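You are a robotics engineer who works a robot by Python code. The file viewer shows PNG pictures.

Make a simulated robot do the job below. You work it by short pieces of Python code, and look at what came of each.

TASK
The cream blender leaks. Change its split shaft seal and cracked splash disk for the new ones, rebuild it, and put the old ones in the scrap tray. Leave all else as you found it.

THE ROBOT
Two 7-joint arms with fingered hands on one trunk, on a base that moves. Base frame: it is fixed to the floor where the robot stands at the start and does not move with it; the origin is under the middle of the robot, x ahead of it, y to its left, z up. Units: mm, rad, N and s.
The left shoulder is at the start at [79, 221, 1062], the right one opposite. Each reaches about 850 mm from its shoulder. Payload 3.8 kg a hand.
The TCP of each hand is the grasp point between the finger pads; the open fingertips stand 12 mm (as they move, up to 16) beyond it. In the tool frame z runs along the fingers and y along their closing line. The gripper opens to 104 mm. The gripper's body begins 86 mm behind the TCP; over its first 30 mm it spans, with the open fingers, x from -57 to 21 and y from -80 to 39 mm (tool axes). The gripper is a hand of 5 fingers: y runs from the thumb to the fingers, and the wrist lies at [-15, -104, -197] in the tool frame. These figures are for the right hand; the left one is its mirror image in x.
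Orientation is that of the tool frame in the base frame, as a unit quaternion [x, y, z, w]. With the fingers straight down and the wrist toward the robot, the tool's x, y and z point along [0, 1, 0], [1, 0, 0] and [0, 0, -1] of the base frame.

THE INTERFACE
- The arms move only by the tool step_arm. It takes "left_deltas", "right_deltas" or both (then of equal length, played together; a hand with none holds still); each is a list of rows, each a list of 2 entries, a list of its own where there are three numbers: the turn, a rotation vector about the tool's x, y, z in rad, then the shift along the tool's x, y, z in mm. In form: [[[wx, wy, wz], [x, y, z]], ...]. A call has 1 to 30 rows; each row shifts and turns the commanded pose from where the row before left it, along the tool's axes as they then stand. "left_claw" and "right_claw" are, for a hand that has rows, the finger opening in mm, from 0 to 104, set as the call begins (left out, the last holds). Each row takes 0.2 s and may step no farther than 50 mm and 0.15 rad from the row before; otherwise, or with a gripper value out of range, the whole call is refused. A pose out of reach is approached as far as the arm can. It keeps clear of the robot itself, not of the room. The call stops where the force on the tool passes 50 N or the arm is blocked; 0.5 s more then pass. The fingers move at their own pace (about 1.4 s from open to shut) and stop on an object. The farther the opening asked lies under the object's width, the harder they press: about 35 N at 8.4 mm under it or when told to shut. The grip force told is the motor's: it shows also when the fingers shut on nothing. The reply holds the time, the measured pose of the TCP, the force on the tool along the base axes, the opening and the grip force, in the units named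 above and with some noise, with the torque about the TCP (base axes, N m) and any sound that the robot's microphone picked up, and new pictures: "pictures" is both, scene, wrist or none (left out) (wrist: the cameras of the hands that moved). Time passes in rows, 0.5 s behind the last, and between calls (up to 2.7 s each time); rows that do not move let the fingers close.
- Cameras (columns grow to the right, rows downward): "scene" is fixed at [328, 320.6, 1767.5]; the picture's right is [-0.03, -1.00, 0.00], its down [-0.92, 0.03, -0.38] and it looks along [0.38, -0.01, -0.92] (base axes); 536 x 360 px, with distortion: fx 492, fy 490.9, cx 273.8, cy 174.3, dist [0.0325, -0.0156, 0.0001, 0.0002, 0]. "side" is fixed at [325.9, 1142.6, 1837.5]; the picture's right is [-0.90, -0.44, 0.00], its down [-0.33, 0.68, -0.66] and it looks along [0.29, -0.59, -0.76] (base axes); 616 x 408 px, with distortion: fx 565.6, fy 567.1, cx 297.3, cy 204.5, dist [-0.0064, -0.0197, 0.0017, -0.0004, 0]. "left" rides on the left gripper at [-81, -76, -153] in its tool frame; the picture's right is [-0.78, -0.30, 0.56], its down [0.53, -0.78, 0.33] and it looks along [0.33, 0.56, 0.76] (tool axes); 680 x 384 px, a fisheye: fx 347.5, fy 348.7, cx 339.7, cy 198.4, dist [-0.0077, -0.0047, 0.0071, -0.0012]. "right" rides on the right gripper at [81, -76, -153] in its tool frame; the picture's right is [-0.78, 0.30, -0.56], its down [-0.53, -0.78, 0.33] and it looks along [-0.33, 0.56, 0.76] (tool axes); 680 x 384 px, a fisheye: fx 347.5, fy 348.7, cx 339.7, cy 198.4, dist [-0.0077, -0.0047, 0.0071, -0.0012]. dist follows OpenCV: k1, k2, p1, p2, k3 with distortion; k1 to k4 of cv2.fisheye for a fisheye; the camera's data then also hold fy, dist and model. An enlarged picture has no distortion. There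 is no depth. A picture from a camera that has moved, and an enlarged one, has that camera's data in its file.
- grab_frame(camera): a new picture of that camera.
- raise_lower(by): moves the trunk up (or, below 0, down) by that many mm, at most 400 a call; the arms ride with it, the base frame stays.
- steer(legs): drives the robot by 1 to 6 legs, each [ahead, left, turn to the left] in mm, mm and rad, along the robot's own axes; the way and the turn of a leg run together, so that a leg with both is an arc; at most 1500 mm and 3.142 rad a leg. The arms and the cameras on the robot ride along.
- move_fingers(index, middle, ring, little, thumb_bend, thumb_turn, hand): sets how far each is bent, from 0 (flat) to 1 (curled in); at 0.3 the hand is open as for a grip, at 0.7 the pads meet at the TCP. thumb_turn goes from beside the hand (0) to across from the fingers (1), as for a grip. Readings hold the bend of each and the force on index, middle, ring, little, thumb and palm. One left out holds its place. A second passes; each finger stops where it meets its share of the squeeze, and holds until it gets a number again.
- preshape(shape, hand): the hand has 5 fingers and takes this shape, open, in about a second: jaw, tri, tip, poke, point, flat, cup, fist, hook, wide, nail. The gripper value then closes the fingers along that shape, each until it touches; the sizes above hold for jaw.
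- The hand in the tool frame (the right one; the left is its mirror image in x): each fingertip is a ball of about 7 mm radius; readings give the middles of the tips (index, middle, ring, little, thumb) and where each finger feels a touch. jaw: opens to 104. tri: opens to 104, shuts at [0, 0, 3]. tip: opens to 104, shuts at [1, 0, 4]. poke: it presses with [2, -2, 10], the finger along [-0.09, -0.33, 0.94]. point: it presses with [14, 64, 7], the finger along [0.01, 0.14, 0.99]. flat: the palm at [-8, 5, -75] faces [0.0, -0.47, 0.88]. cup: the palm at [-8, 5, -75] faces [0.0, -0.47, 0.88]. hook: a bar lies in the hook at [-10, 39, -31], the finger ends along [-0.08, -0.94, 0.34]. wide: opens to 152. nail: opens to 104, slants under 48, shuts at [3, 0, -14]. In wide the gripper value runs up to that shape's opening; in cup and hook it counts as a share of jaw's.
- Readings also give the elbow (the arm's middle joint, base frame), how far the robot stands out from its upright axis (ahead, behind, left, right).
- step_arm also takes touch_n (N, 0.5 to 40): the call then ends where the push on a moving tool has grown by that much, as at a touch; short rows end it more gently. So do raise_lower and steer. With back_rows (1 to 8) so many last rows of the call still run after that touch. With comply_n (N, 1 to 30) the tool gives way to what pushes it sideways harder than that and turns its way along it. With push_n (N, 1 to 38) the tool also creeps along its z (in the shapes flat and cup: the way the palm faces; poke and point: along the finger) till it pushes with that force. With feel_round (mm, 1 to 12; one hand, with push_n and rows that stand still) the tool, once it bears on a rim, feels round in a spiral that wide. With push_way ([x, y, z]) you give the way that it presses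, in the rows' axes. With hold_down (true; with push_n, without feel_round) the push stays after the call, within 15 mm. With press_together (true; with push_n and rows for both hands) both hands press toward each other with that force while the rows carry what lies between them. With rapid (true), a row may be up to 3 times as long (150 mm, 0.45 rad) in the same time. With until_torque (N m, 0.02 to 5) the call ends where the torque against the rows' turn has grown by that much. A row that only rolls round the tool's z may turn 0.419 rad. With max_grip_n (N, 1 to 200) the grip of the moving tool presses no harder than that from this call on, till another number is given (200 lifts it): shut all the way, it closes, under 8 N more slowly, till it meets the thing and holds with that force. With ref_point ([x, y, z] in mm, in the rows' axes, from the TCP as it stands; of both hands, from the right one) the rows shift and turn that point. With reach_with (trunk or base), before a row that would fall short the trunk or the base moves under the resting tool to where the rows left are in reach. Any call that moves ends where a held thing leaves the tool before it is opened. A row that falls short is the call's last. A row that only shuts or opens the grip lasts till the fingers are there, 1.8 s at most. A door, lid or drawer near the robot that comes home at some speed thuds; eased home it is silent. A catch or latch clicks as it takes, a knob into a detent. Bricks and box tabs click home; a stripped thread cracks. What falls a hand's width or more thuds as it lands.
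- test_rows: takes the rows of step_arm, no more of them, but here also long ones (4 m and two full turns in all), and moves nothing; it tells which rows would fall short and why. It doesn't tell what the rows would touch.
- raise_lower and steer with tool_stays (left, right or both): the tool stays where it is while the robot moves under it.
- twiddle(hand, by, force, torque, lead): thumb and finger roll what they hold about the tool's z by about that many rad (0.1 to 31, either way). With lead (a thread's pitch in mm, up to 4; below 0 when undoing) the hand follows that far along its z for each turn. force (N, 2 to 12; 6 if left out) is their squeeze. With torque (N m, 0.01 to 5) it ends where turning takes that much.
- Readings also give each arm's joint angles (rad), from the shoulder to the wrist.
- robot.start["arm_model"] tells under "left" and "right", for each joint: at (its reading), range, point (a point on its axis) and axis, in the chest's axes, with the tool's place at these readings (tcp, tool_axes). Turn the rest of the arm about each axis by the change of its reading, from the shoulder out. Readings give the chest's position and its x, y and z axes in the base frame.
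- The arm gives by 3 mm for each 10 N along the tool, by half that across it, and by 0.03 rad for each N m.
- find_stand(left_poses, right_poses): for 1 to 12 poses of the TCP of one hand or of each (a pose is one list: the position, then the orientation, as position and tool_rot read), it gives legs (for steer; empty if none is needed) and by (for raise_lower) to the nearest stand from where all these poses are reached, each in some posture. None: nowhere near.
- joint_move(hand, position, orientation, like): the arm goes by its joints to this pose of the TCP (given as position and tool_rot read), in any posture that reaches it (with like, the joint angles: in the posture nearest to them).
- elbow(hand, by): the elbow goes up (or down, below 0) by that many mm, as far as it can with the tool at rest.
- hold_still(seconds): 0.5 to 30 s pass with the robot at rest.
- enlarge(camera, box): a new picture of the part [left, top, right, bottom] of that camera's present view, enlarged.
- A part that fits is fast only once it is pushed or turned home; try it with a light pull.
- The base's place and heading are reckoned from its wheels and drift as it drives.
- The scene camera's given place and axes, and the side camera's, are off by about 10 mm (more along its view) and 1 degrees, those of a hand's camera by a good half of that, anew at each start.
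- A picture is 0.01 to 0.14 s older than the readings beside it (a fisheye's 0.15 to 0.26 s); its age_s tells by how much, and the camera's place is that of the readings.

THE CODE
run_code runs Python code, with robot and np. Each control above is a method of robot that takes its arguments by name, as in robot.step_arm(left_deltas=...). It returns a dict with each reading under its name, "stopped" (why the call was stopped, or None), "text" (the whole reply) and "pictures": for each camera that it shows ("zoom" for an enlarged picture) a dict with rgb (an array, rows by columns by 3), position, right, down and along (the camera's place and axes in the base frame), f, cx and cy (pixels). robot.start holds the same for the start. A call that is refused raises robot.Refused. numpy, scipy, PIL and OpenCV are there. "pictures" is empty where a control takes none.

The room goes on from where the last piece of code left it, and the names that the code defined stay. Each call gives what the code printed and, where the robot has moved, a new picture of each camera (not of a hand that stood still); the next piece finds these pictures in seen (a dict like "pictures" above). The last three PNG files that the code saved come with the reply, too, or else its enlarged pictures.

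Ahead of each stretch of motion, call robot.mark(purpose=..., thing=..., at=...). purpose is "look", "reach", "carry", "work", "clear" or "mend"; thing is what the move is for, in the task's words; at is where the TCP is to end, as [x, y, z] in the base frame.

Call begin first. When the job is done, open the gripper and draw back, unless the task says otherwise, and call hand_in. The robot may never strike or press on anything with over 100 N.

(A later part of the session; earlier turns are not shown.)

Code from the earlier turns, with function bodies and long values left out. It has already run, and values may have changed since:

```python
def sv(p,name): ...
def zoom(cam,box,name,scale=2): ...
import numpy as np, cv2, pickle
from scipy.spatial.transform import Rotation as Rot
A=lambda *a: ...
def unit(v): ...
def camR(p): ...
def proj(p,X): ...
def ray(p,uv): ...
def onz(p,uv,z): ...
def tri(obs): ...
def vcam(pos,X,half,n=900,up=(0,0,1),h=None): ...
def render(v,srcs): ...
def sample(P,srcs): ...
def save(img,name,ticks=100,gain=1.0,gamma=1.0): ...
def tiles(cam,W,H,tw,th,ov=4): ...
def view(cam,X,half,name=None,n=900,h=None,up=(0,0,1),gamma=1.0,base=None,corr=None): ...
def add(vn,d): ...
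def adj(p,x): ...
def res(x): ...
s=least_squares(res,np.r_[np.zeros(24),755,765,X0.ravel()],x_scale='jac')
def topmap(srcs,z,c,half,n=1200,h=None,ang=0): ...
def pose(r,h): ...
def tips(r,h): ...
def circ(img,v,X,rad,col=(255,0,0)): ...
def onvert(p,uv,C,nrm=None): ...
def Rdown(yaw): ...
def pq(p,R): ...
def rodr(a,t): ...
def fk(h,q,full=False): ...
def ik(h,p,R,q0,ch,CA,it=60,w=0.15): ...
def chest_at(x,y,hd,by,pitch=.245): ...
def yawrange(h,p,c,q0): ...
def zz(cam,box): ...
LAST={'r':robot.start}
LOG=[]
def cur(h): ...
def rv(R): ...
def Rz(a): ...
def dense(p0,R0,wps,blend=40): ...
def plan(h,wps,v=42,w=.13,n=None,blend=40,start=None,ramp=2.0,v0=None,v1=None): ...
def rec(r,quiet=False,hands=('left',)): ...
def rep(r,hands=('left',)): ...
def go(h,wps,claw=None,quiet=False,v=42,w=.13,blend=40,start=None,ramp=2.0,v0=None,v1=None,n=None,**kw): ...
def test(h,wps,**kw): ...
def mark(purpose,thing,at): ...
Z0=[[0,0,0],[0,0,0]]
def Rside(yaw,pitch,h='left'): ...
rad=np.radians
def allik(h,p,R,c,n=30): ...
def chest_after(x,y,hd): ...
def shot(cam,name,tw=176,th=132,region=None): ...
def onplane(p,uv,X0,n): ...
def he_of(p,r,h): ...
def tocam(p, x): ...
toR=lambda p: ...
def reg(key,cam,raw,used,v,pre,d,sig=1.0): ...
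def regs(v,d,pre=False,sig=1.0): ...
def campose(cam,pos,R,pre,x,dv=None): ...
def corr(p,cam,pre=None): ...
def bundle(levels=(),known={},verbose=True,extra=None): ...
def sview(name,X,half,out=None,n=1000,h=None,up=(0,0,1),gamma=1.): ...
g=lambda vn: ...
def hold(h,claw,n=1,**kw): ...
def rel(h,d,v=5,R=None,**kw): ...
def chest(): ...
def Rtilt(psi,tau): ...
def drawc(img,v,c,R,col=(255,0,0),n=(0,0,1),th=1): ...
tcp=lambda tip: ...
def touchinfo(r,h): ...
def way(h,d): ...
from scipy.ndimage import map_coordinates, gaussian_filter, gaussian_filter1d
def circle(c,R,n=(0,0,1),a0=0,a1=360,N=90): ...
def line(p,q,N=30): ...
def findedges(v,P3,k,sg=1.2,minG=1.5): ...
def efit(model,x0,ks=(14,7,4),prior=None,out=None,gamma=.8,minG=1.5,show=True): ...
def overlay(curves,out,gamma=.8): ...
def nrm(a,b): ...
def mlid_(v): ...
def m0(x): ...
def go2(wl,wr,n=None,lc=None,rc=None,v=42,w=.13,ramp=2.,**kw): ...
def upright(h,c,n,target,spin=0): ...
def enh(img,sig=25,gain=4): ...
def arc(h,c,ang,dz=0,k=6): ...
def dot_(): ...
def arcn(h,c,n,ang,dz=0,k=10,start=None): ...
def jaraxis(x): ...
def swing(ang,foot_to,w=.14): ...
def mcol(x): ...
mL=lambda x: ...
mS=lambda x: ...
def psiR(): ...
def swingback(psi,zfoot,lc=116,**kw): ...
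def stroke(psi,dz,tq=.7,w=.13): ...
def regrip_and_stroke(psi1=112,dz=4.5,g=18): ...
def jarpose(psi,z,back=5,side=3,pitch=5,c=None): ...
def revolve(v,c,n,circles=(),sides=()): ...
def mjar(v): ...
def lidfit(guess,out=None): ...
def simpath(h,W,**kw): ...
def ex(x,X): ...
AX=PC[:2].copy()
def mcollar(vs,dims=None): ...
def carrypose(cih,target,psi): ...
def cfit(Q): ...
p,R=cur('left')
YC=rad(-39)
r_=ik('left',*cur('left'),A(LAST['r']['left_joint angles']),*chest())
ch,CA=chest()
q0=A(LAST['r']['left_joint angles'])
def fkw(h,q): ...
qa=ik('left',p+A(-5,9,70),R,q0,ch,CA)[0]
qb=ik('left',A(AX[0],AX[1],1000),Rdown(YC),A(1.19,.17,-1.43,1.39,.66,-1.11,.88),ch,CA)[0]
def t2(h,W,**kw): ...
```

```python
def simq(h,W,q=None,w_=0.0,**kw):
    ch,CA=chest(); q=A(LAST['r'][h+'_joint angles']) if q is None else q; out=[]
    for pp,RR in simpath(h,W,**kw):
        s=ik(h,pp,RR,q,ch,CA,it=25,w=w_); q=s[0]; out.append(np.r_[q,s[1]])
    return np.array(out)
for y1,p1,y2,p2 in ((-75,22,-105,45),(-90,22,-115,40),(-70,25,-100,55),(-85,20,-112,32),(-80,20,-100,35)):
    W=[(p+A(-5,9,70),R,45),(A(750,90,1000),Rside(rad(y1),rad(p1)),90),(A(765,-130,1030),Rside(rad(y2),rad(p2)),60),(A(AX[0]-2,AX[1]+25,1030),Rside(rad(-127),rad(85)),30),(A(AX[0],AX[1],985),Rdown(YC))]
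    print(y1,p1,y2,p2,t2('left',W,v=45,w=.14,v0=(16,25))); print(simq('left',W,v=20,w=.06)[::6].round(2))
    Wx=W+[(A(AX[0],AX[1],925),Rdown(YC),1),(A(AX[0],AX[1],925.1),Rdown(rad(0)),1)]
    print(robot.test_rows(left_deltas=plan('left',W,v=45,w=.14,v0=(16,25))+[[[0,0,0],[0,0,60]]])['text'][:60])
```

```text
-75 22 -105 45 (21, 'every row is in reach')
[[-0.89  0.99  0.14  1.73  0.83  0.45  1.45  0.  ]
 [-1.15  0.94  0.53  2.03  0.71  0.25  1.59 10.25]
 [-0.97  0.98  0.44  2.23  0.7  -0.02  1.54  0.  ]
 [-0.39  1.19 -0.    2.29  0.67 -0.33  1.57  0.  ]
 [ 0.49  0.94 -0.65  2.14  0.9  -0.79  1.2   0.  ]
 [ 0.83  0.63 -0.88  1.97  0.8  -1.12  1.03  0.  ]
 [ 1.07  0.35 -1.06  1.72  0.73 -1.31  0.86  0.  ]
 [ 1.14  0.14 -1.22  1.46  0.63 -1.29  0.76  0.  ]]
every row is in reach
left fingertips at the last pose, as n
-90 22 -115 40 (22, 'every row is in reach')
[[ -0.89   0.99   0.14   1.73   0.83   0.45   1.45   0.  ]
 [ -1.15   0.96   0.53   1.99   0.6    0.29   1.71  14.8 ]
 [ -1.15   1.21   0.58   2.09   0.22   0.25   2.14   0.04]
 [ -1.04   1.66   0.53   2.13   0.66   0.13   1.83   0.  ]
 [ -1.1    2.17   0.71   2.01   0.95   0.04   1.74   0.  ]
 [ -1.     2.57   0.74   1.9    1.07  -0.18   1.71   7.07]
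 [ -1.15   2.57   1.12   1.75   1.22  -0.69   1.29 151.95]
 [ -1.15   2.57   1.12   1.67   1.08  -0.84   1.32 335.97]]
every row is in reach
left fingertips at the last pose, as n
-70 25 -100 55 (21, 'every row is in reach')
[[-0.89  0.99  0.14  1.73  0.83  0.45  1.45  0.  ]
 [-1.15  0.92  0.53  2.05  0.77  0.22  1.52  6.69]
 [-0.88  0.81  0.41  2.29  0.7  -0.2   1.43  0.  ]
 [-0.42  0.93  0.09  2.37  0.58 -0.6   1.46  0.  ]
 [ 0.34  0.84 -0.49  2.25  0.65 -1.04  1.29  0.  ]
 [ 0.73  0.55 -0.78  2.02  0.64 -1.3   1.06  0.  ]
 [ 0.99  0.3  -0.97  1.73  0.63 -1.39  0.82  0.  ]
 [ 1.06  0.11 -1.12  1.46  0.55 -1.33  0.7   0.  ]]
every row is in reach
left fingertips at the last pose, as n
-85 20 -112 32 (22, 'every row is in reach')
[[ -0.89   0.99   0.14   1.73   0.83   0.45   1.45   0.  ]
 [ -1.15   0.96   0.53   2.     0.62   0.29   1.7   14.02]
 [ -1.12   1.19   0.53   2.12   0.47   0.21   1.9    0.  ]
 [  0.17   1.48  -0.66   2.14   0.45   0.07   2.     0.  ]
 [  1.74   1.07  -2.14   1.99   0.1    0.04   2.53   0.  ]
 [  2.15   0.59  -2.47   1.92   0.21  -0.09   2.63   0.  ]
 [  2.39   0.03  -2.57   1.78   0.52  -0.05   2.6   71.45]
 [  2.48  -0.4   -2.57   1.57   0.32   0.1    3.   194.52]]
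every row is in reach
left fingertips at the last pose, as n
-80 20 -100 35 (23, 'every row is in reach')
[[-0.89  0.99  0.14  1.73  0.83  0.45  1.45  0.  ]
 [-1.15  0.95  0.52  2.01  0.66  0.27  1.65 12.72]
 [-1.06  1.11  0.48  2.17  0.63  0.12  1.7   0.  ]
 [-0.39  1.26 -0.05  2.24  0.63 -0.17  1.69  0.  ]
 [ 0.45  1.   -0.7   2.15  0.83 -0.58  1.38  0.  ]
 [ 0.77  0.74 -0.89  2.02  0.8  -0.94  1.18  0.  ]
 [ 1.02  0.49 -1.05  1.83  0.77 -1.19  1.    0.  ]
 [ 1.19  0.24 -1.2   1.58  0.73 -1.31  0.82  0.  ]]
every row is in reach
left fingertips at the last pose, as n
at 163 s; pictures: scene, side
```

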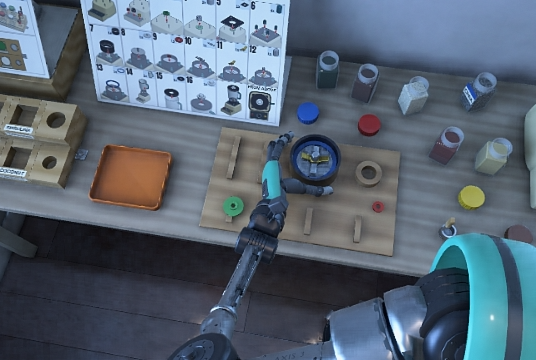

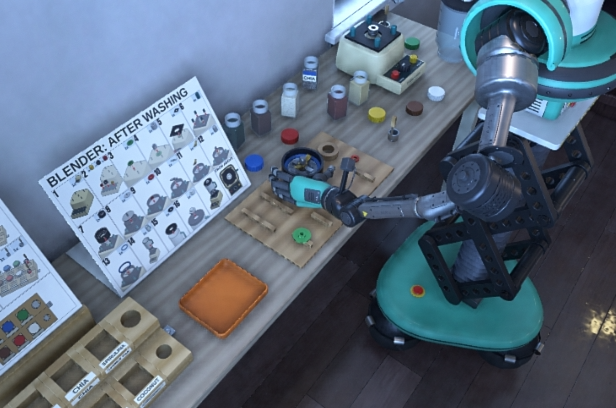

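```python
p,R=cur('left')
Pc=p+A(-2,-4,85); Rc=Rside(rad(-61),rad(22))
mark('clear','collar with the blade unit',Pc)
go('left',[(p+A(-2,3,40),R,25),(Pc,Rc)],v=30,v0=(14,15))
rec(robot.preshape(shape='tri',hand='left')); print(LAST['r']['left_fingertips'],LAST['r']['left_bend'],LAST['r']['left_joint angles'])
W=[(A(750,90,1005),Rside(rad(-72),rad(27)),90),(A(765,-130,1030),Rside(rad(-101),rad(53)),60),(A(AX[0]-2,AX[1]+25,1025),Rside(rad(-127),rad(85)),30),(A(AX[0],AX[1],975),Rdown(YC))]
tt=t2('left',W,v=45,w=.14,v1=(20,20)); print(tt)
if 'every' in tt[1]:
    mark('reach','drive coupler',A(AX[0],AX[1],925))
    r=go('left',W,claw=48,v=45,w=.14,v1=(20,20)); print(r['left_fingertips'],r['left_bend'],r['left_joint angles'])
```

```text
L t164 p [740.7 245.9 940.5] yaw 29.0 z [0.448, -0.809, -0.38] F [-0.5, 0.6, -0.3] T [-0.01, 0.03, -0.01] w 128.5 g 0.2 ff [0.1, 0.0, 0.1, 0.1, 0.0, 0.0]
L t165 p [740.6 245.7 940.6] yaw 28.9 z [0.449, -0.81, -0.378] F [-0.3, 0.2, 0.6] T [-0.02, -0.03, -0.03] w 96.0 g 0.1 ff [0.1, 0.0, 0.0, 0.1, 0.0, 0.1]
[[-8.7, 59.3, 3.6], [7.8, 58.7, 4.2], [25.9, -6.7, -51.0], [37.0, -8.1, -55.8], [-0.2, -58.5, 0.7]] [0.3, 0.3, 0.92, 0.92, 0.35, 0.98] [-1.161, 0.876, 0.571, 2.021, 0.466, 0.213, 1.81]
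(19, 'every row is in reach')
L t170 p [ 778.7 -297.4  973.8] yaw -38.9 z [-0.004, 0.0, -1.0] F [0.9, -0.3, 0.2] T [0.03, 0.0, 0.02] w 48.0 g 0.1 ff [0.1, 0.0, 0.1, 0.1, 0.0, 0.1]
[[-8.8, 31.3, 3.3], [8.9, 30.9, 3.4], [24.2, -7.3, -54.8], [36.1, -8.6, -61.7], [-0.8, -31.9, 2.7]] [0.52, 0.51, 0.95, 0.96, 0.5, 1.0] [1.093, 0.134, -1.187, 1.45, 0.586, -1.285, 0.74]
at 171 s; pictures: scene, left, side
```

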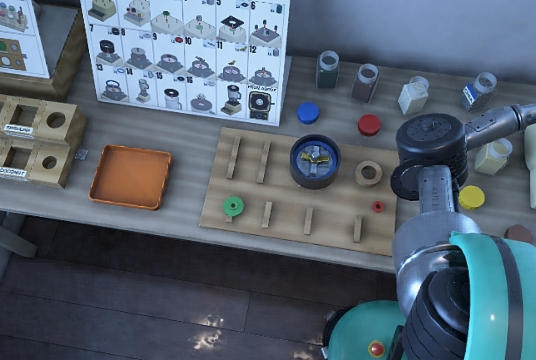

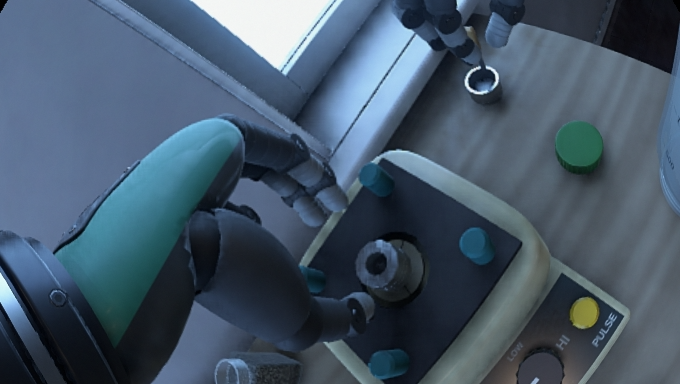

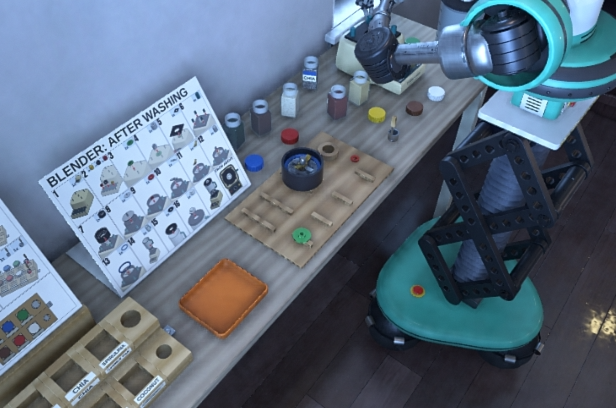

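```python
r=rec(robot.hold_still(seconds=.5),True) if False else LAST['r']
vL=view('left',A(AX[0],AX[1],930),34,'a.png',n=1000,gamma=.6,corr=corr)
vR=view('right',A(AX[0],AX[1],955),60,n=1100,gamma=.6,corr=corr)
im=vR['rgb'].copy()
for t in tips(r,'left')[[0,1,4]]: circ(im,vR,t,7)
save(im,'b.png',gamma=.6); print(vL['position'],vR['position']); print(tips(r,'left'))
```

```text
[ 670.54 -308.82 1119.66] [ 624.56 -486.91 1083.28]
[[ 797.51 -323.91  970.41]
 [ 808.32 -309.89  970.27]
 [ 788.47 -273.99 1028.56]
 [ 794.96 -263.92 1035.43]
 [ 753.37 -277.98  971.21]]
at 171 s; pictures: a.png, b.png
```

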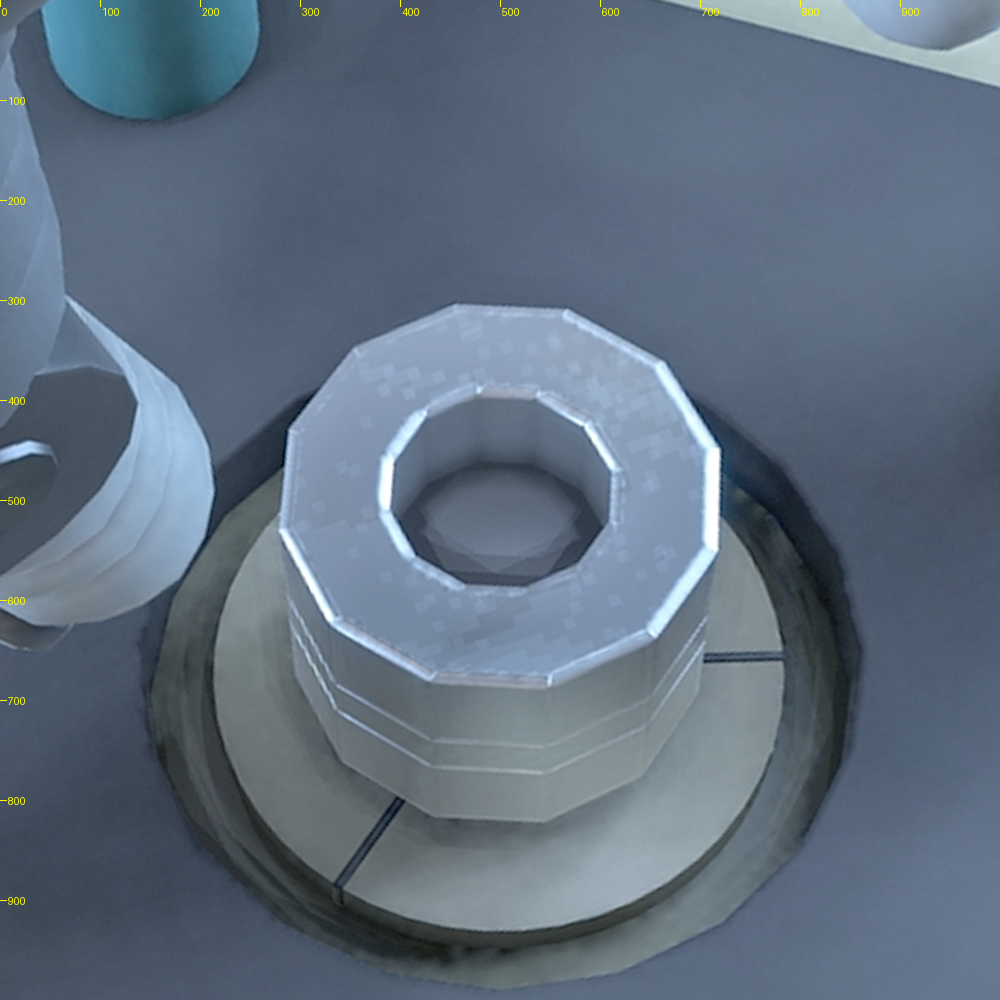

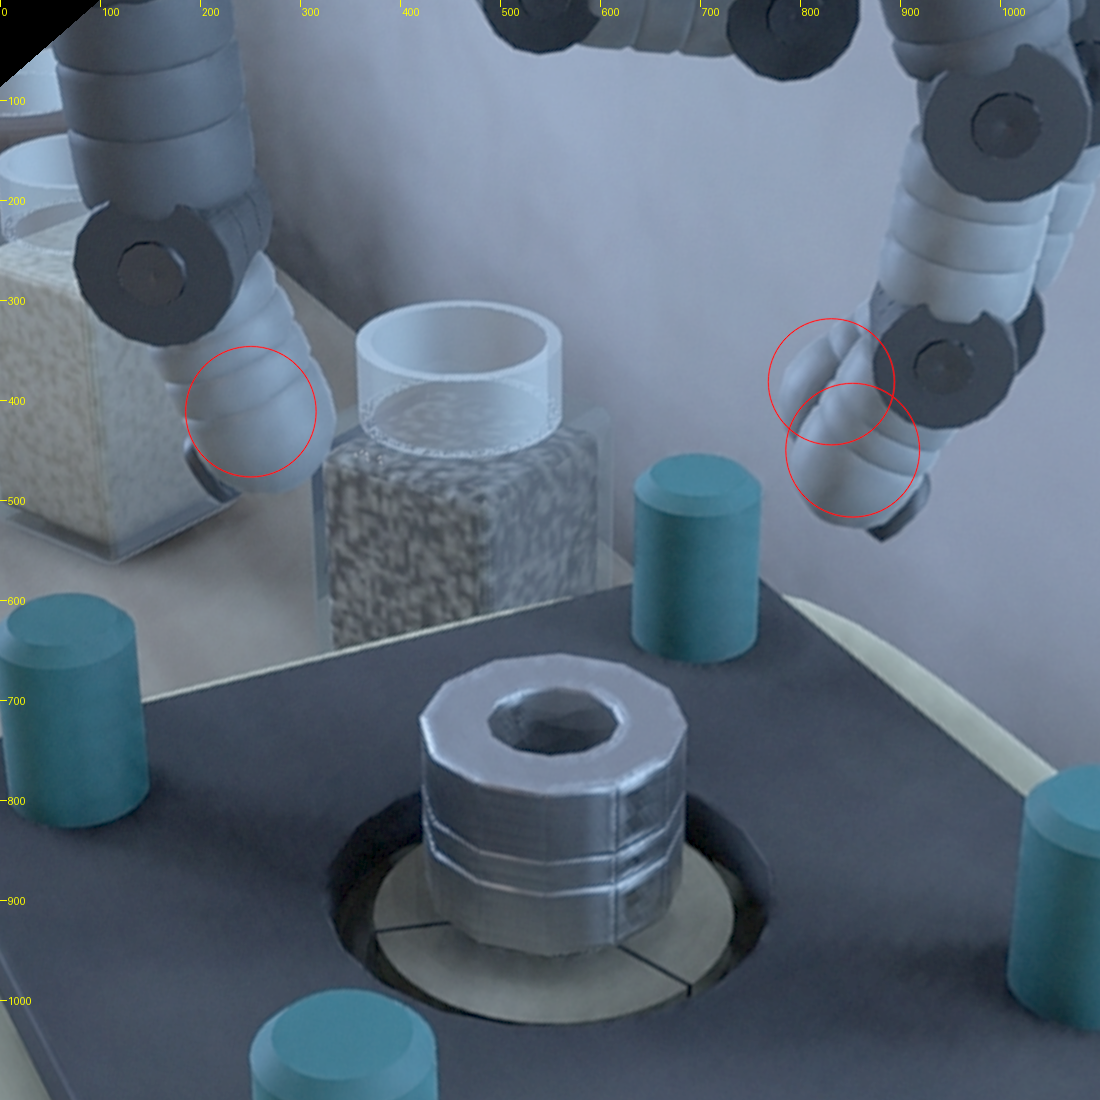

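```python
tl=A([(455,305),(568,309),(664,362),(720,450),(718,548),(652,637),(552,686),(431,682),(331,624),(279,530),(288,430),(356,349)])
for z in (931,932,933,934,935):
    Q=onz(vL,tl,z); c=Q.mean(0); print(z,c,np.linalg.norm(Q-c,axis=1).mean().round(2))
cl=proj(vL,onz(vL,tl,933).mean(0)); print(tri([(vL,cl),(vR,(553.5,722))]))
# crack ends on the disk rim
print(tri([(vL,(783,657)),(vR,(690,985))]),tri([(vL,(338,887)),(vR,(376,931))]))
dl=A([(213,660),(222,585),(250,515),(240,775),(338,887),(420,920),(500,931),(590,918),(680,870),(750,790),(783,680),(770,575)])
for z in (907,908,909): print(z,*cfit(onz(vL,dl,z)))
dot_()
```

```text
931 [ 777.78 -298.76  931.  ] 15.21
932 [ 777.21 -298.81  932.  ] 15.13
933 [ 776.64 -298.86  933.  ] 15.05
934 [ 776.08 -298.92  934.  ] 14.97
935 [ 775.51 -298.97  935.  ] 14.89
(array([ 777.29, -299.  ,  932.85]), array([0.51, 0.51]))
(array([ 779.94, -319.88,  906.92]), array([0.71, 0.71])) (array([ 758.52, -289.13,  906.84]), array([0.65, 0.65]))
907 [ 777.24 -298.5 ] 21.558356287897123
908 [ 776.74 -298.55] 21.45698190143433
909 [ 776.24 -298.6 ] 21.35560751496001
at 171 s; pictures: z.png
```

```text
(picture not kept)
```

```python
AXL=A(777.0,-298.8)
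Rc=Rdown(YC); Pg=A(AXL[0],AXL[1],927.2)-0.6*Rc[:,1]
mark('reach','drive coupler',Pg)
go('left',[(Pg,Rc)],claw=42,v=14)
r=hold('left',0,max_grip_n=25); print(r['left_fingertips']); touchinfo(r,'left')
vR=view('right',A(AX[0],AX[1],925),45,'a.png',n=900,gamma=.6,corr=corr)
```

```text
L t172 p [ 775.2 -299.8  927.3] yaw -38.8 z [0.003, -0.001, -1.0] F [-0.1, 0.2, 0.2] T [0.01, 0.03, 0.03] w 43.2 g 0.0 ff [0.0, 0.1, 0.0, 0.0, 0.0, 0.0]
L t174 p [ 775.  -299.8  927.3] yaw -38.8 z [0.003, -0.001, -1.0] F [0.1, -0.5, -0.8] T [0.02, 0.0, -0.05] w 22.2 g 24.8 ff [9.7, 12.2, 0.0, 0.1, 21.9, 0.0]
   tips [[-9.0, 16.8, 3.2], [8.6, 18.3, 2.7], [24.5, -7.1, -61.6], [36.9, -7.2, -66.7], [0.1, -19.3, 2.4]] touch [[-6.6, 13.4, 3.3], [7.3, 13.7, 2.8], None, None, [-0.6, -14.4, 2.1]]
[[-9.0, 16.8, 3.2], [8.6, 18.3, 2.7], [24.5, -7.1, -61.6], [36.9, -7.2, -66.7], [0.1, -19.3, 2.4]]
   finger 0 tip [ 782.46 -317.35  924.14] contact [ 781.31 -313.35  924.03] dir [-0.27  0.96 -0.03]
   finger 1 tip [ 794.66 -304.57  924.66] contact [ 790.26 -302.7   924.54] dir [-0.92  0.39 -0.02]
   finger 4 tip [ 760.03 -287.63  924.85] contact [ 763.41 -291.24  925.16] dir [ 0.68 -0.73  0.06]
at 174 s; pictures: scene, left, side, a.png
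```

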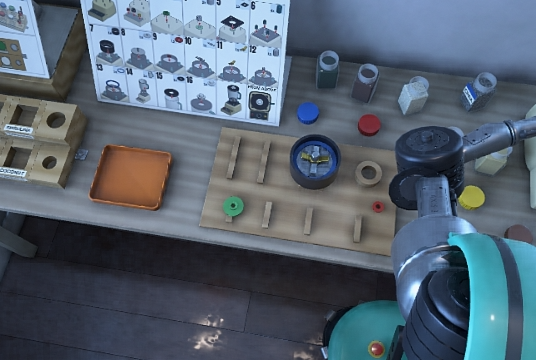

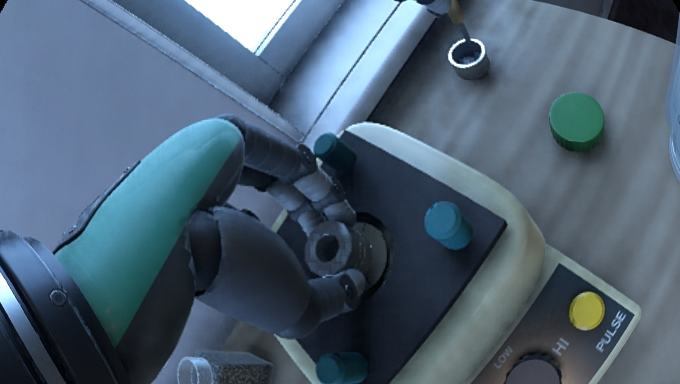

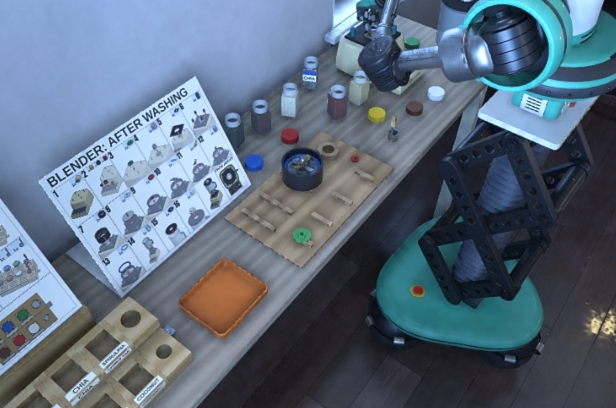

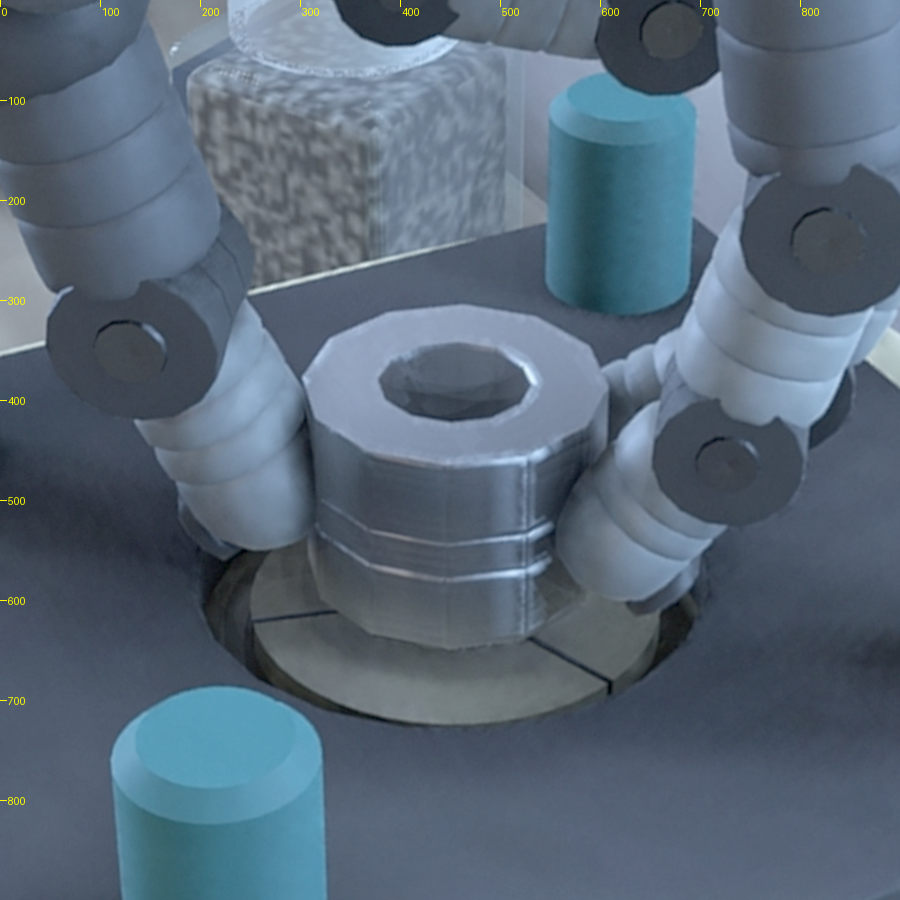

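```python
print(proj(vR,A(777.29,-299,932.85)))
p,R=cur('left'); mark('work','drive coupler',p+A(0,0,14))
r=rel('left',A(0,0,14),v=2,touch_n=12); print(r['left_fingertips'])
vR=view('right',A(AX[0],AX[1],925),45,'a.png',n=900,gamma=.6,corr=corr)
```

```text
[449.64 385.01]
L t176 p [ 775.8 -300.3  931.6] yaw -38.9 z [0.002, -0.004, -1.0] F [-1.9, 0.7, -4.0] T [0.0, 0.02, -0.03] w 19.8 g 25.7 ff [9.6, 10.5, 0.1, 0.0, 22.0, 0.0]
   stopped: stopped in row 7 (left hand): the force on the tool changed by as much as was asked; the commanded pose now lies on the row's line, as far along as the tool got []
[[-9.2, 15.7, 3.6], [8.0, 18.2, 3.5], [25.4, -5.2, -65.1], [37.5, -6.6, -71.3], [0.0, -18.0, 1.6]]
at 176 s; pictures: scene, left, side, a.png
```

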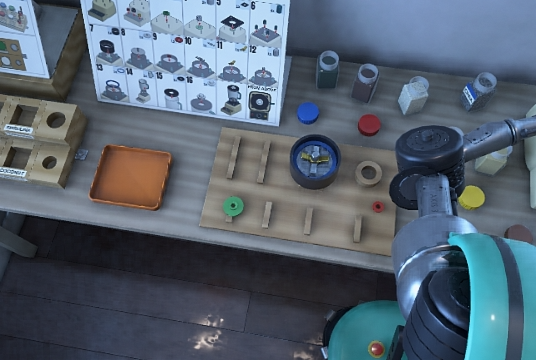

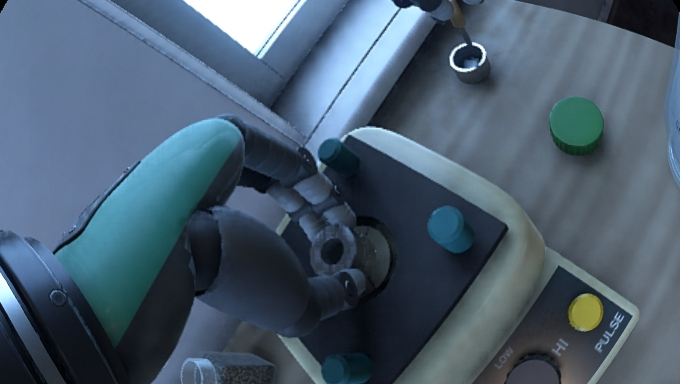

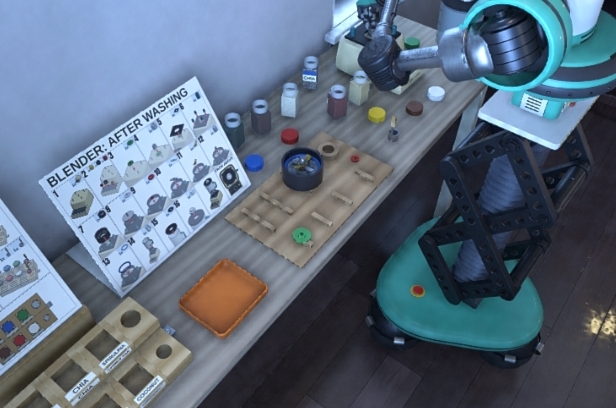

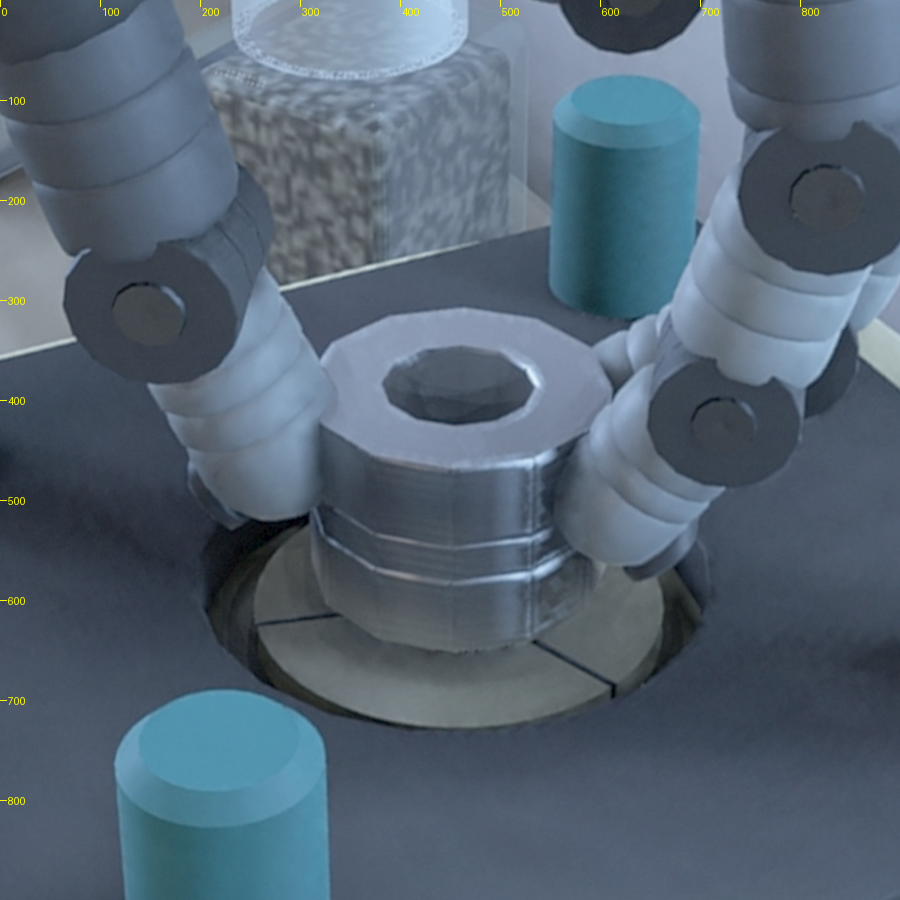

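```python
AXL=A(776.6,-299.0); C3=A(AXL[0],AXL[1],925)
W=arc('left',C3,rad(45),dz=-3)
mark('work','drive coupler',W[-1][0])
r=go('left',W,w=.07,until_torque=.35); print(r['left_fingertips'])
vR=view('right',A(AX[0],AX[1],925),45,'a.png',n=900,gamma=.6,corr=corr)
vL=view('left',A(AX[0],AX[1],925),40,'b.png',n=900,gamma=.6,corr=corr)
```

```text
L t179 p [ 776.2 -299.9  932.3] yaw 5.9 z [0.007, -0.004, -1.0] F [0.2, -0.9, 6.9] T [-0.02, 0.07, -0.03] w 20.4 g 25.6 ff [10.9, 11.9, 0.0, 0.1, 24.8, 0.1]
[[-9.2, 15.7, 3.6], [9.3, 17.2, 2.7], [25.3, -3.7, -66.1], [37.5, -6.6, -71.3], [-1.2, -18.2, 2.5]]
at 179 s; pictures: scene, left, side, a.png, b.png
```

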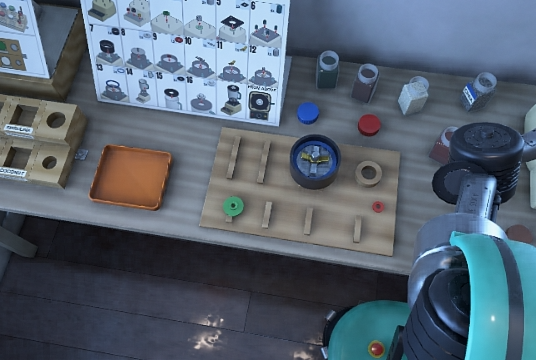

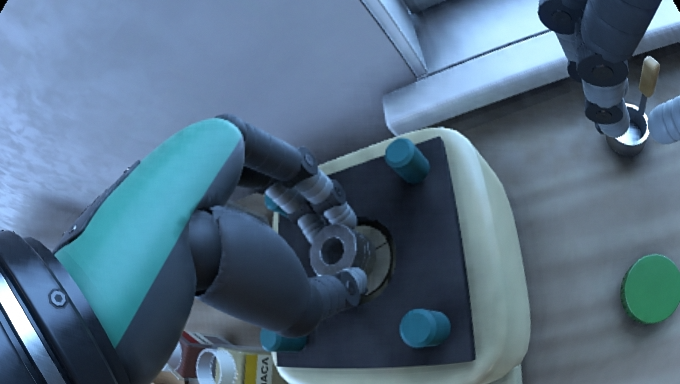

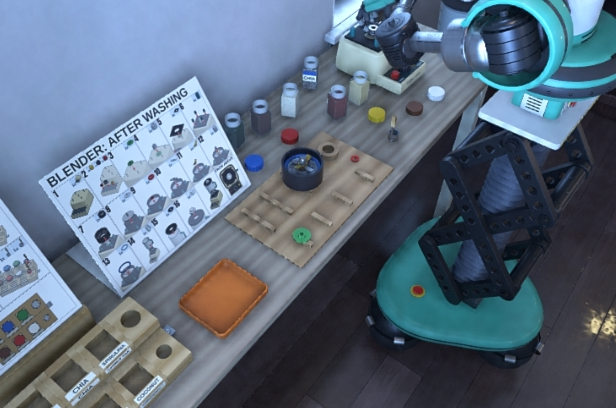

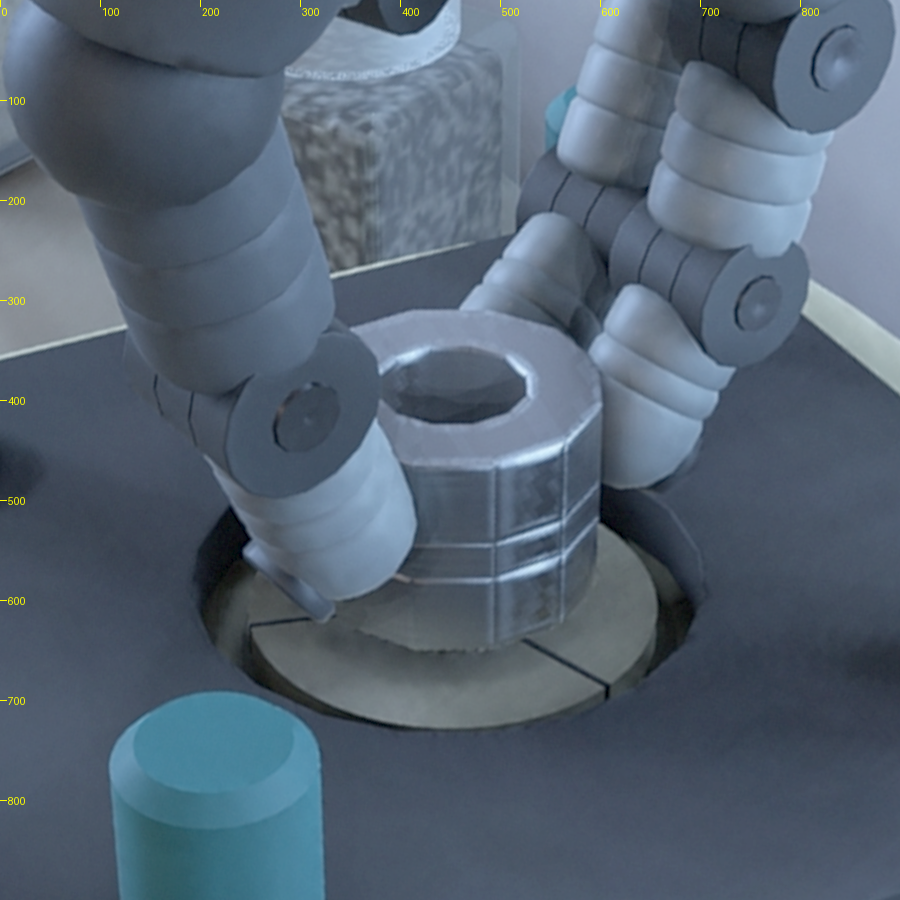

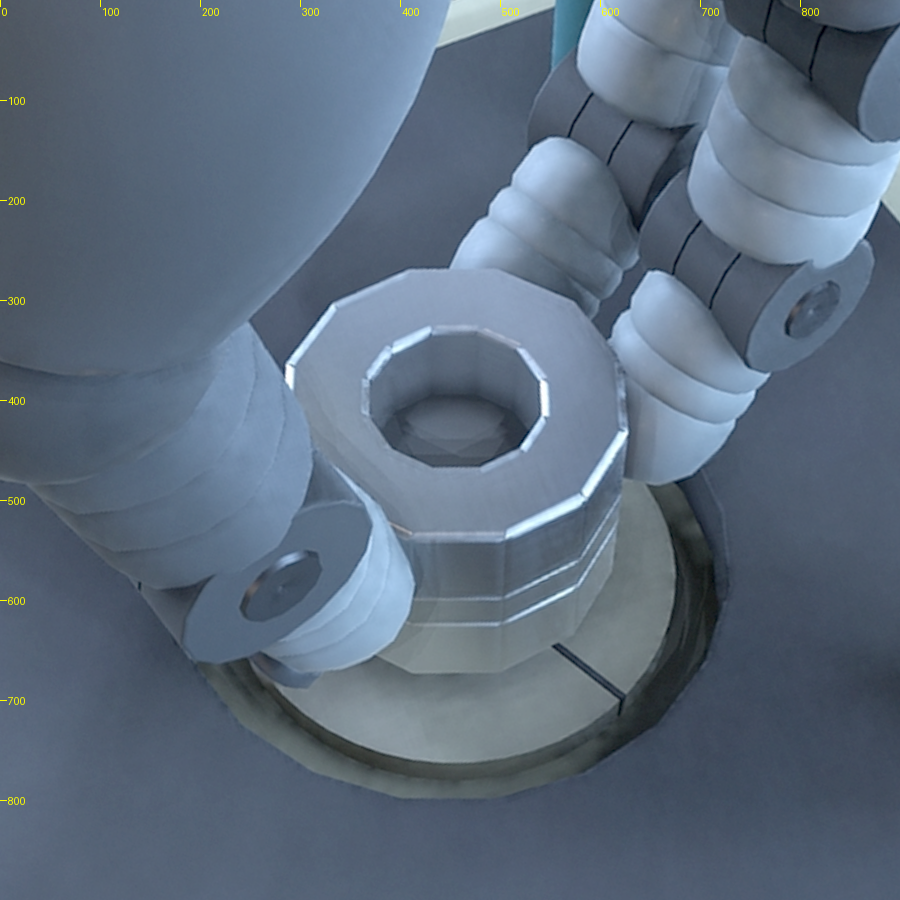

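```python
print([l for l in LAST['r']['text'].split(chr(10)) if 'allow' in l],LAST['r']['left_joint angles'])
def rollrows(ang,dz=0,w=.3,ramp=1.5,d=A(0,0,0),R=None):
    # ang: CCW from above (tool z down); d: base shift
    T=abs(ang)/w; N=int(np.ceil(T+ramp)); t=np.linspace(0,N,N*20+1); vel=np.minimum(1,np.minimum(t,N-t)/min(ramp,N/2))+1e-9
    u=np.r_[0,np.cumsum((vel[1:]+vel[:-1])/2)]; u=np.diff(u[::20]/u[-1]); return [[[0,0,float(-ang*x)],[0,0,float(-dz*x)]] for x in u]
for a in (-110,-125,-140,-160,15,25,35):
    print(a,robot.test_rows(left_deltas=rollrows(rad(a),w=.14))['text'].split(chr(10))[0][:150])
VREF=vR
dot_()
```

```text
["left joints allow a turn about the tool's z of: [2.269, -0.524]"] [1.119, -0.101, -1.34, 1.183, 0.356, -1.6, 1.534]
-110 every row is in reach
-125 every row is in reach
-140 every row is in reach
-160 left hand would fall short: row 19, 20, 21 (row 19: the arm is stretched; short by 0.0 mm and 0.122 rad; the last pose is in reach with the trunk move
15 every row is in reach
25 every row is in reach
35 every row is in reach
at 179 s; pictures: scene, side, z.png
```

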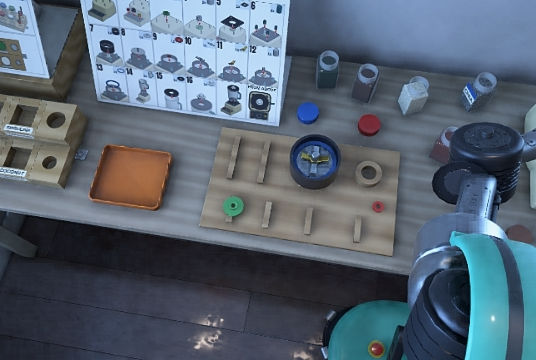

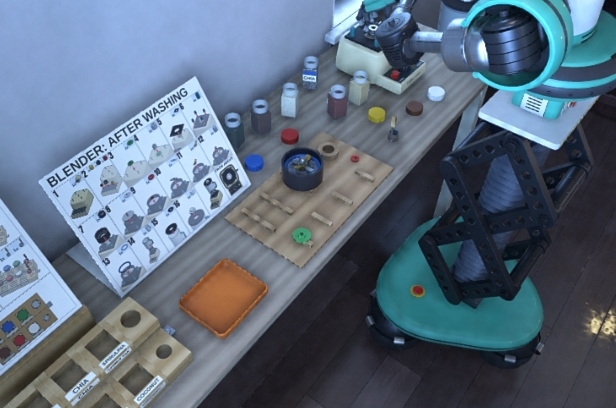

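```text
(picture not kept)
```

```python
CMD={}
def integ(p,R,rows):
    p=A(p).copy(); R=R.copy()
    for w_,d in rows: p=p+R@A(d); R=R@Rot.from_rotvec(w_).as_matrix()
    return p,R
def resync(h):
    r=LAST['r']; p,R=pose(r,h); F=A(r.get(h+'_mean force',r[h+'_wrist_force'])); Ft=R.T@F
    Ft=np.where(np.abs(Ft)>1.2,Ft,0); CMD[h]=(p-R@(Ft*A(.15,.15,.3)),R)
def step(h,rows,claw=None,quiet=False,**kw):
    a={h+'_deltas':rows}
    if claw is not None: a[h+'_claw']=claw
    r=rec(robot.step_arm(**a,**kw),quiet,(h,))
    if r['stopped'] or 'push_n' in kw or 'comply_n' in kw: resync(h)
    else: CMD[h]=integ(*CMD[h],rows)
    return r
def gc(h,wps,claw=None,quiet=False,pre=0,post=0,v=42,w=.13,blend=40,ramp=2.0,v0=None,v1=None,n=None,**kw):
    rows=[Z0]*pre+plan(h,wps,v,w,n=n,blend=blend,start=CMD[h],ramp=ramp,v0=v0,v1=v1)+[Z0]*post
    for i in range(0,len(rows),30):
        r=step(h,rows[i:i+30],claw if i==0 else None,quiet,**kw)
        if r['stopped']: break
    return r
def yawof(R): return np.degrees(np.arctan2(R[1,1],R[0,1]))
def turnW(h,yaw1,p1,k=8):
    p0,R0=CMD[h]; y0=yawof(R0); y0+=360*round((yaw1-y0)/360) if abs(yaw1-y0)>200 else 0
    return [(p0+(A(p1)-p0)*t,Rdown(rad(y0+(yaw1-y0)*t)),0) for t in np.linspace(0,1,k+1)[1:]]
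resync('left'); resync('right'); print(CMD['left'][0])
def P3(xy,z): return A(xy[0],xy[1],z)
mark('work','drive coupler',P3(AXL,927.5))
r=gc('left',turnW('left',-110,P3(AXL,927.5)),claw=40,pre=1,w=.145,ramp=1.5)
r=gc('left',turnW('left',20,P3(AXL,929)),claw=0,pre=1,post=2,w=.14,ramp=1.5,max_grip_n=18,until_torque=.35); touchinfo(r,'left')
vR=view('right',A(AX[0],AX[1],925),45,'a.png',n=900,gamma=.6,corr=corr)
```

```text
[ 776.22 -299.91  930.23]
L t185 p [ 780.2 -298.6  925.3] yaw -109.8 z [0.0, -0.0, -1.0] F [0.0, -0.8, -0.1] T [0.02, 0.01, -0.03] w 41.3 g 0.0 ff [0.0, 0.3, 0.0, 0.0, 0.0, 0.1]
L t190 p [ 776.3 -297.8  926.5] yaw 20.1 z [0.0, 0.0, -1.0] F [-5.1, 2.7, -0.8] T [0.01, 0.01, -0.01] w 20.9 g 18.4 ff [6.5, 7.6, 0.0, 0.0, 16.9, 0.1]
   finger 0 tip [ 795.21 -299.71  923.2 ] contact [ 790.73 -299.97  924.2 ] dir [-0.97 -0.06  0.22]
   finger 1 tip [ 788.81 -284.27  922.4 ] contact [ 784.65 -286.86  922.7 ] dir [-0.85 -0.53  0.06]
   finger 4 tip [ 757.64 -303.57  924.9 ] contact [ 761.58 -302.98  924.  ] dir [ 0.96  0.14 -0.22]
at 190 s; pictures: scene, left, side, a.png
```

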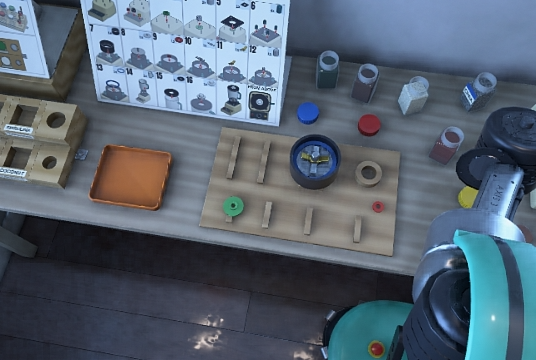

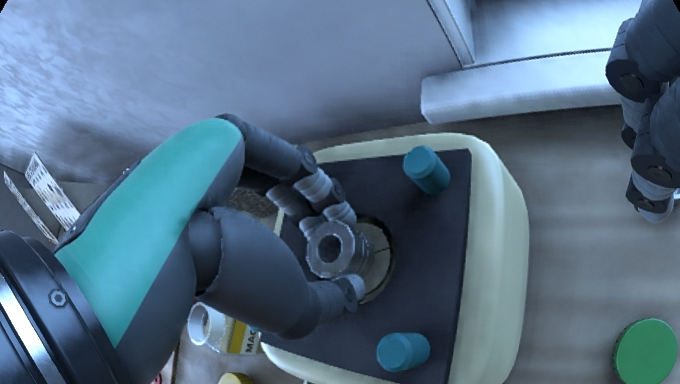

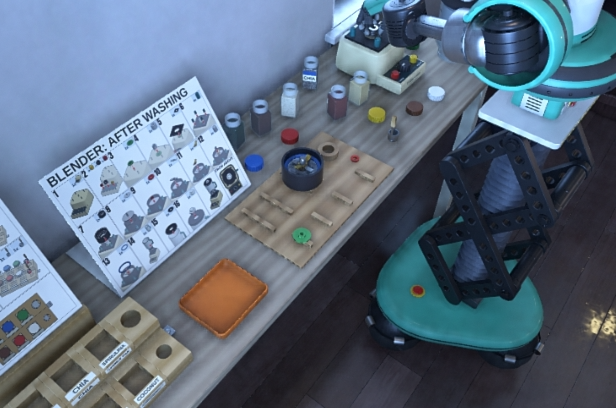

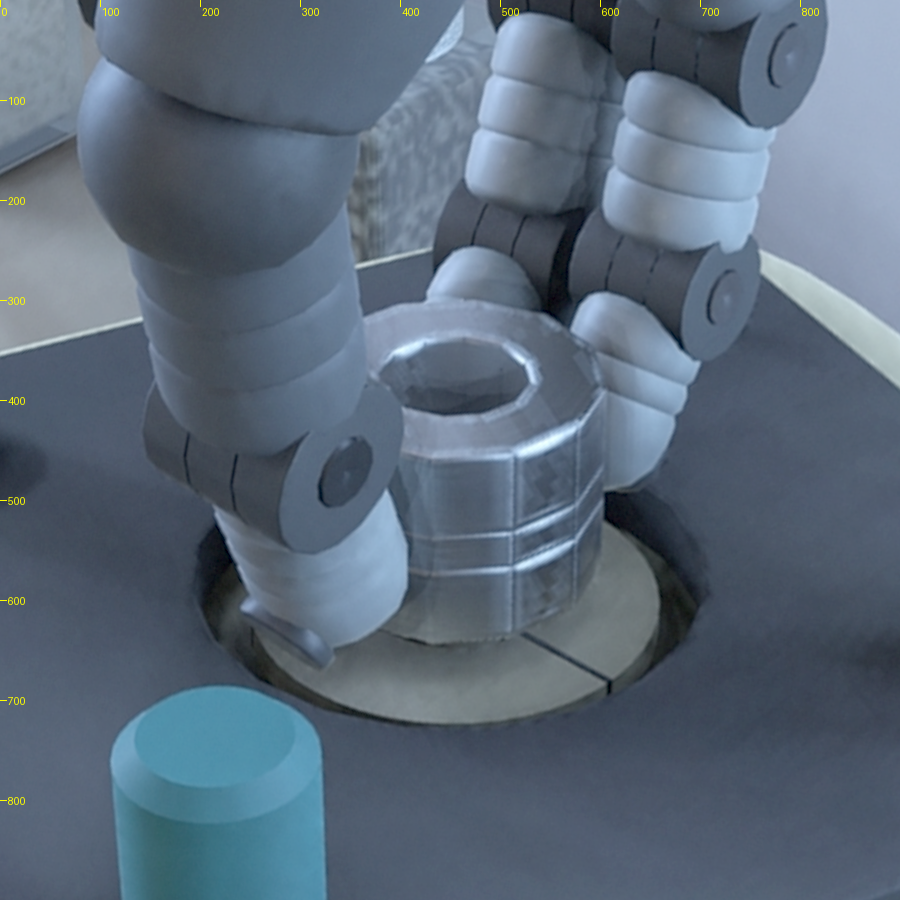

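```python
for l in LOG[-7:]: print(l['time_s'],l['left_position'],l['chest position'],l['chest axes'][0],l['left_joint angles'])
def colprof(v,x0,x1,y0,y1):
    g=gaussian_filter(255*(v['rgb'].mean(2)/255)**.6,1.0); return g[y0:y1,x0:x1].mean(1)
import matplotlib
print('mpl ok')
```

```text
170.5 [778.7, -297.4, 973.8] [280.5, -59.0, 1258.3] [0.9695, -0.2412, -0.0443] [1.093, 0.134, -1.187, 1.45, 0.586, -1.285, 0.74]
172.1 [775.2, -299.8, 927.3] [280.5, -59.0, 1258.2] [0.9695, -0.2412, -0.0442] [1.026, 0.126, -1.227, 1.405, 0.517, -1.199, 0.757]
173.9 [775.0, -299.8, 927.3] [280.4, -59.0, 1258.2] [0.9695, -0.2412, -0.0442] [1.026, 0.127, -1.227, 1.405, 0.517, -1.199, 0.757]
175.8 [775.8, -300.3, 931.6] [281.4, -59.2, 1258.8] [0.9695, -0.2412, -0.0444] [1.028, 0.126, -1.22, 1.412, 0.52, -1.208, 0.752]
179.1 [776.2, -299.9, 932.3] [279.7, -58.7, 1259.2] [0.9695, -0.2412, -0.043] [1.119, -0.101, -1.34, 1.183, 0.356, -1.6, 1.534]
185.2 [780.2, -298.6, 925.3] [280.4, -57.6, 1260.2] [0.9695, -0.2413, -0.0434] [1.215, 0.012, -1.248, 0.829, 1.616, -1.15, -1.042]
190.3 [776.3, -297.8, 926.5] [280.1, -57.7, 1260.1] [0.9695, -0.2413, -0.0432] [1.258, -0.192, -1.52, 1.012, 0.585, -1.642, 1.808]
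Traceback (most recent call last):
  File "code104", line 4, in <module>
    import matplotlib
ModuleNotFoundError: No module named 'matplotlib'
at 190 s; pictures: none, as the robot has not moved
```

```python
def g8(v): return (255*(v['rgb']/255.)**.6).astype(np.uint8)
def shift(a,b,box):
    x0,y0,x1,y1=box; T=cv2.cvtColor(a,cv2.COLOR_RGB2GRAY)[y0:y1,x0:x1].astype(np.float32); S=cv2.cvtColor(b,cv2.COLOR_RGB2GRAY)[y0-25:y1+25,x0-25:x1+25].astype(np.float32)
    m=cv2.matchTemplate(S,T,cv2.TM_CCOEFF_NORMED); j,i=np.unravel_index(m.argmax(),m.shape)
    f=lambda a,b,c:(a-c)/(2*(a-2*b+c)); return i-25+f(*m[j,i-1:i+2]),j-25+f(*m[j-1:j+2,i]),m.max()
a,b=g8(VREF),g8(vR)
print('disk',shift(a,b,(540,660,690,750)),'post',shift(a,b,(100,680,340,860)))
dx,dy,_=shift(a,b,(540,660,690,750)); b2=cv2.warpAffine(b,np.float32([[1,0,-dx],[0,1,-dy]]),(900,900),flags=cv2.INTER_CUBIC)
im=np.hstack([a[280:760,400:470],b2[280:760,400:470],a[280:760,420:660],b2[280:760,420:660]]); save(cv2.resize(im,None,fx=2,fy=2,interpolation=cv2.INTER_CUBIC),'a.png')
```

```text
disk (np.float64(2.452391028404236), np.float64(-4.442290097475052), np.float32(0.98125786)) post (np.float64(1.3092824220657349), np.float64(-5.31577330827713), np.float32(0.98689526))
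at 190 s; pictures: a.png
```

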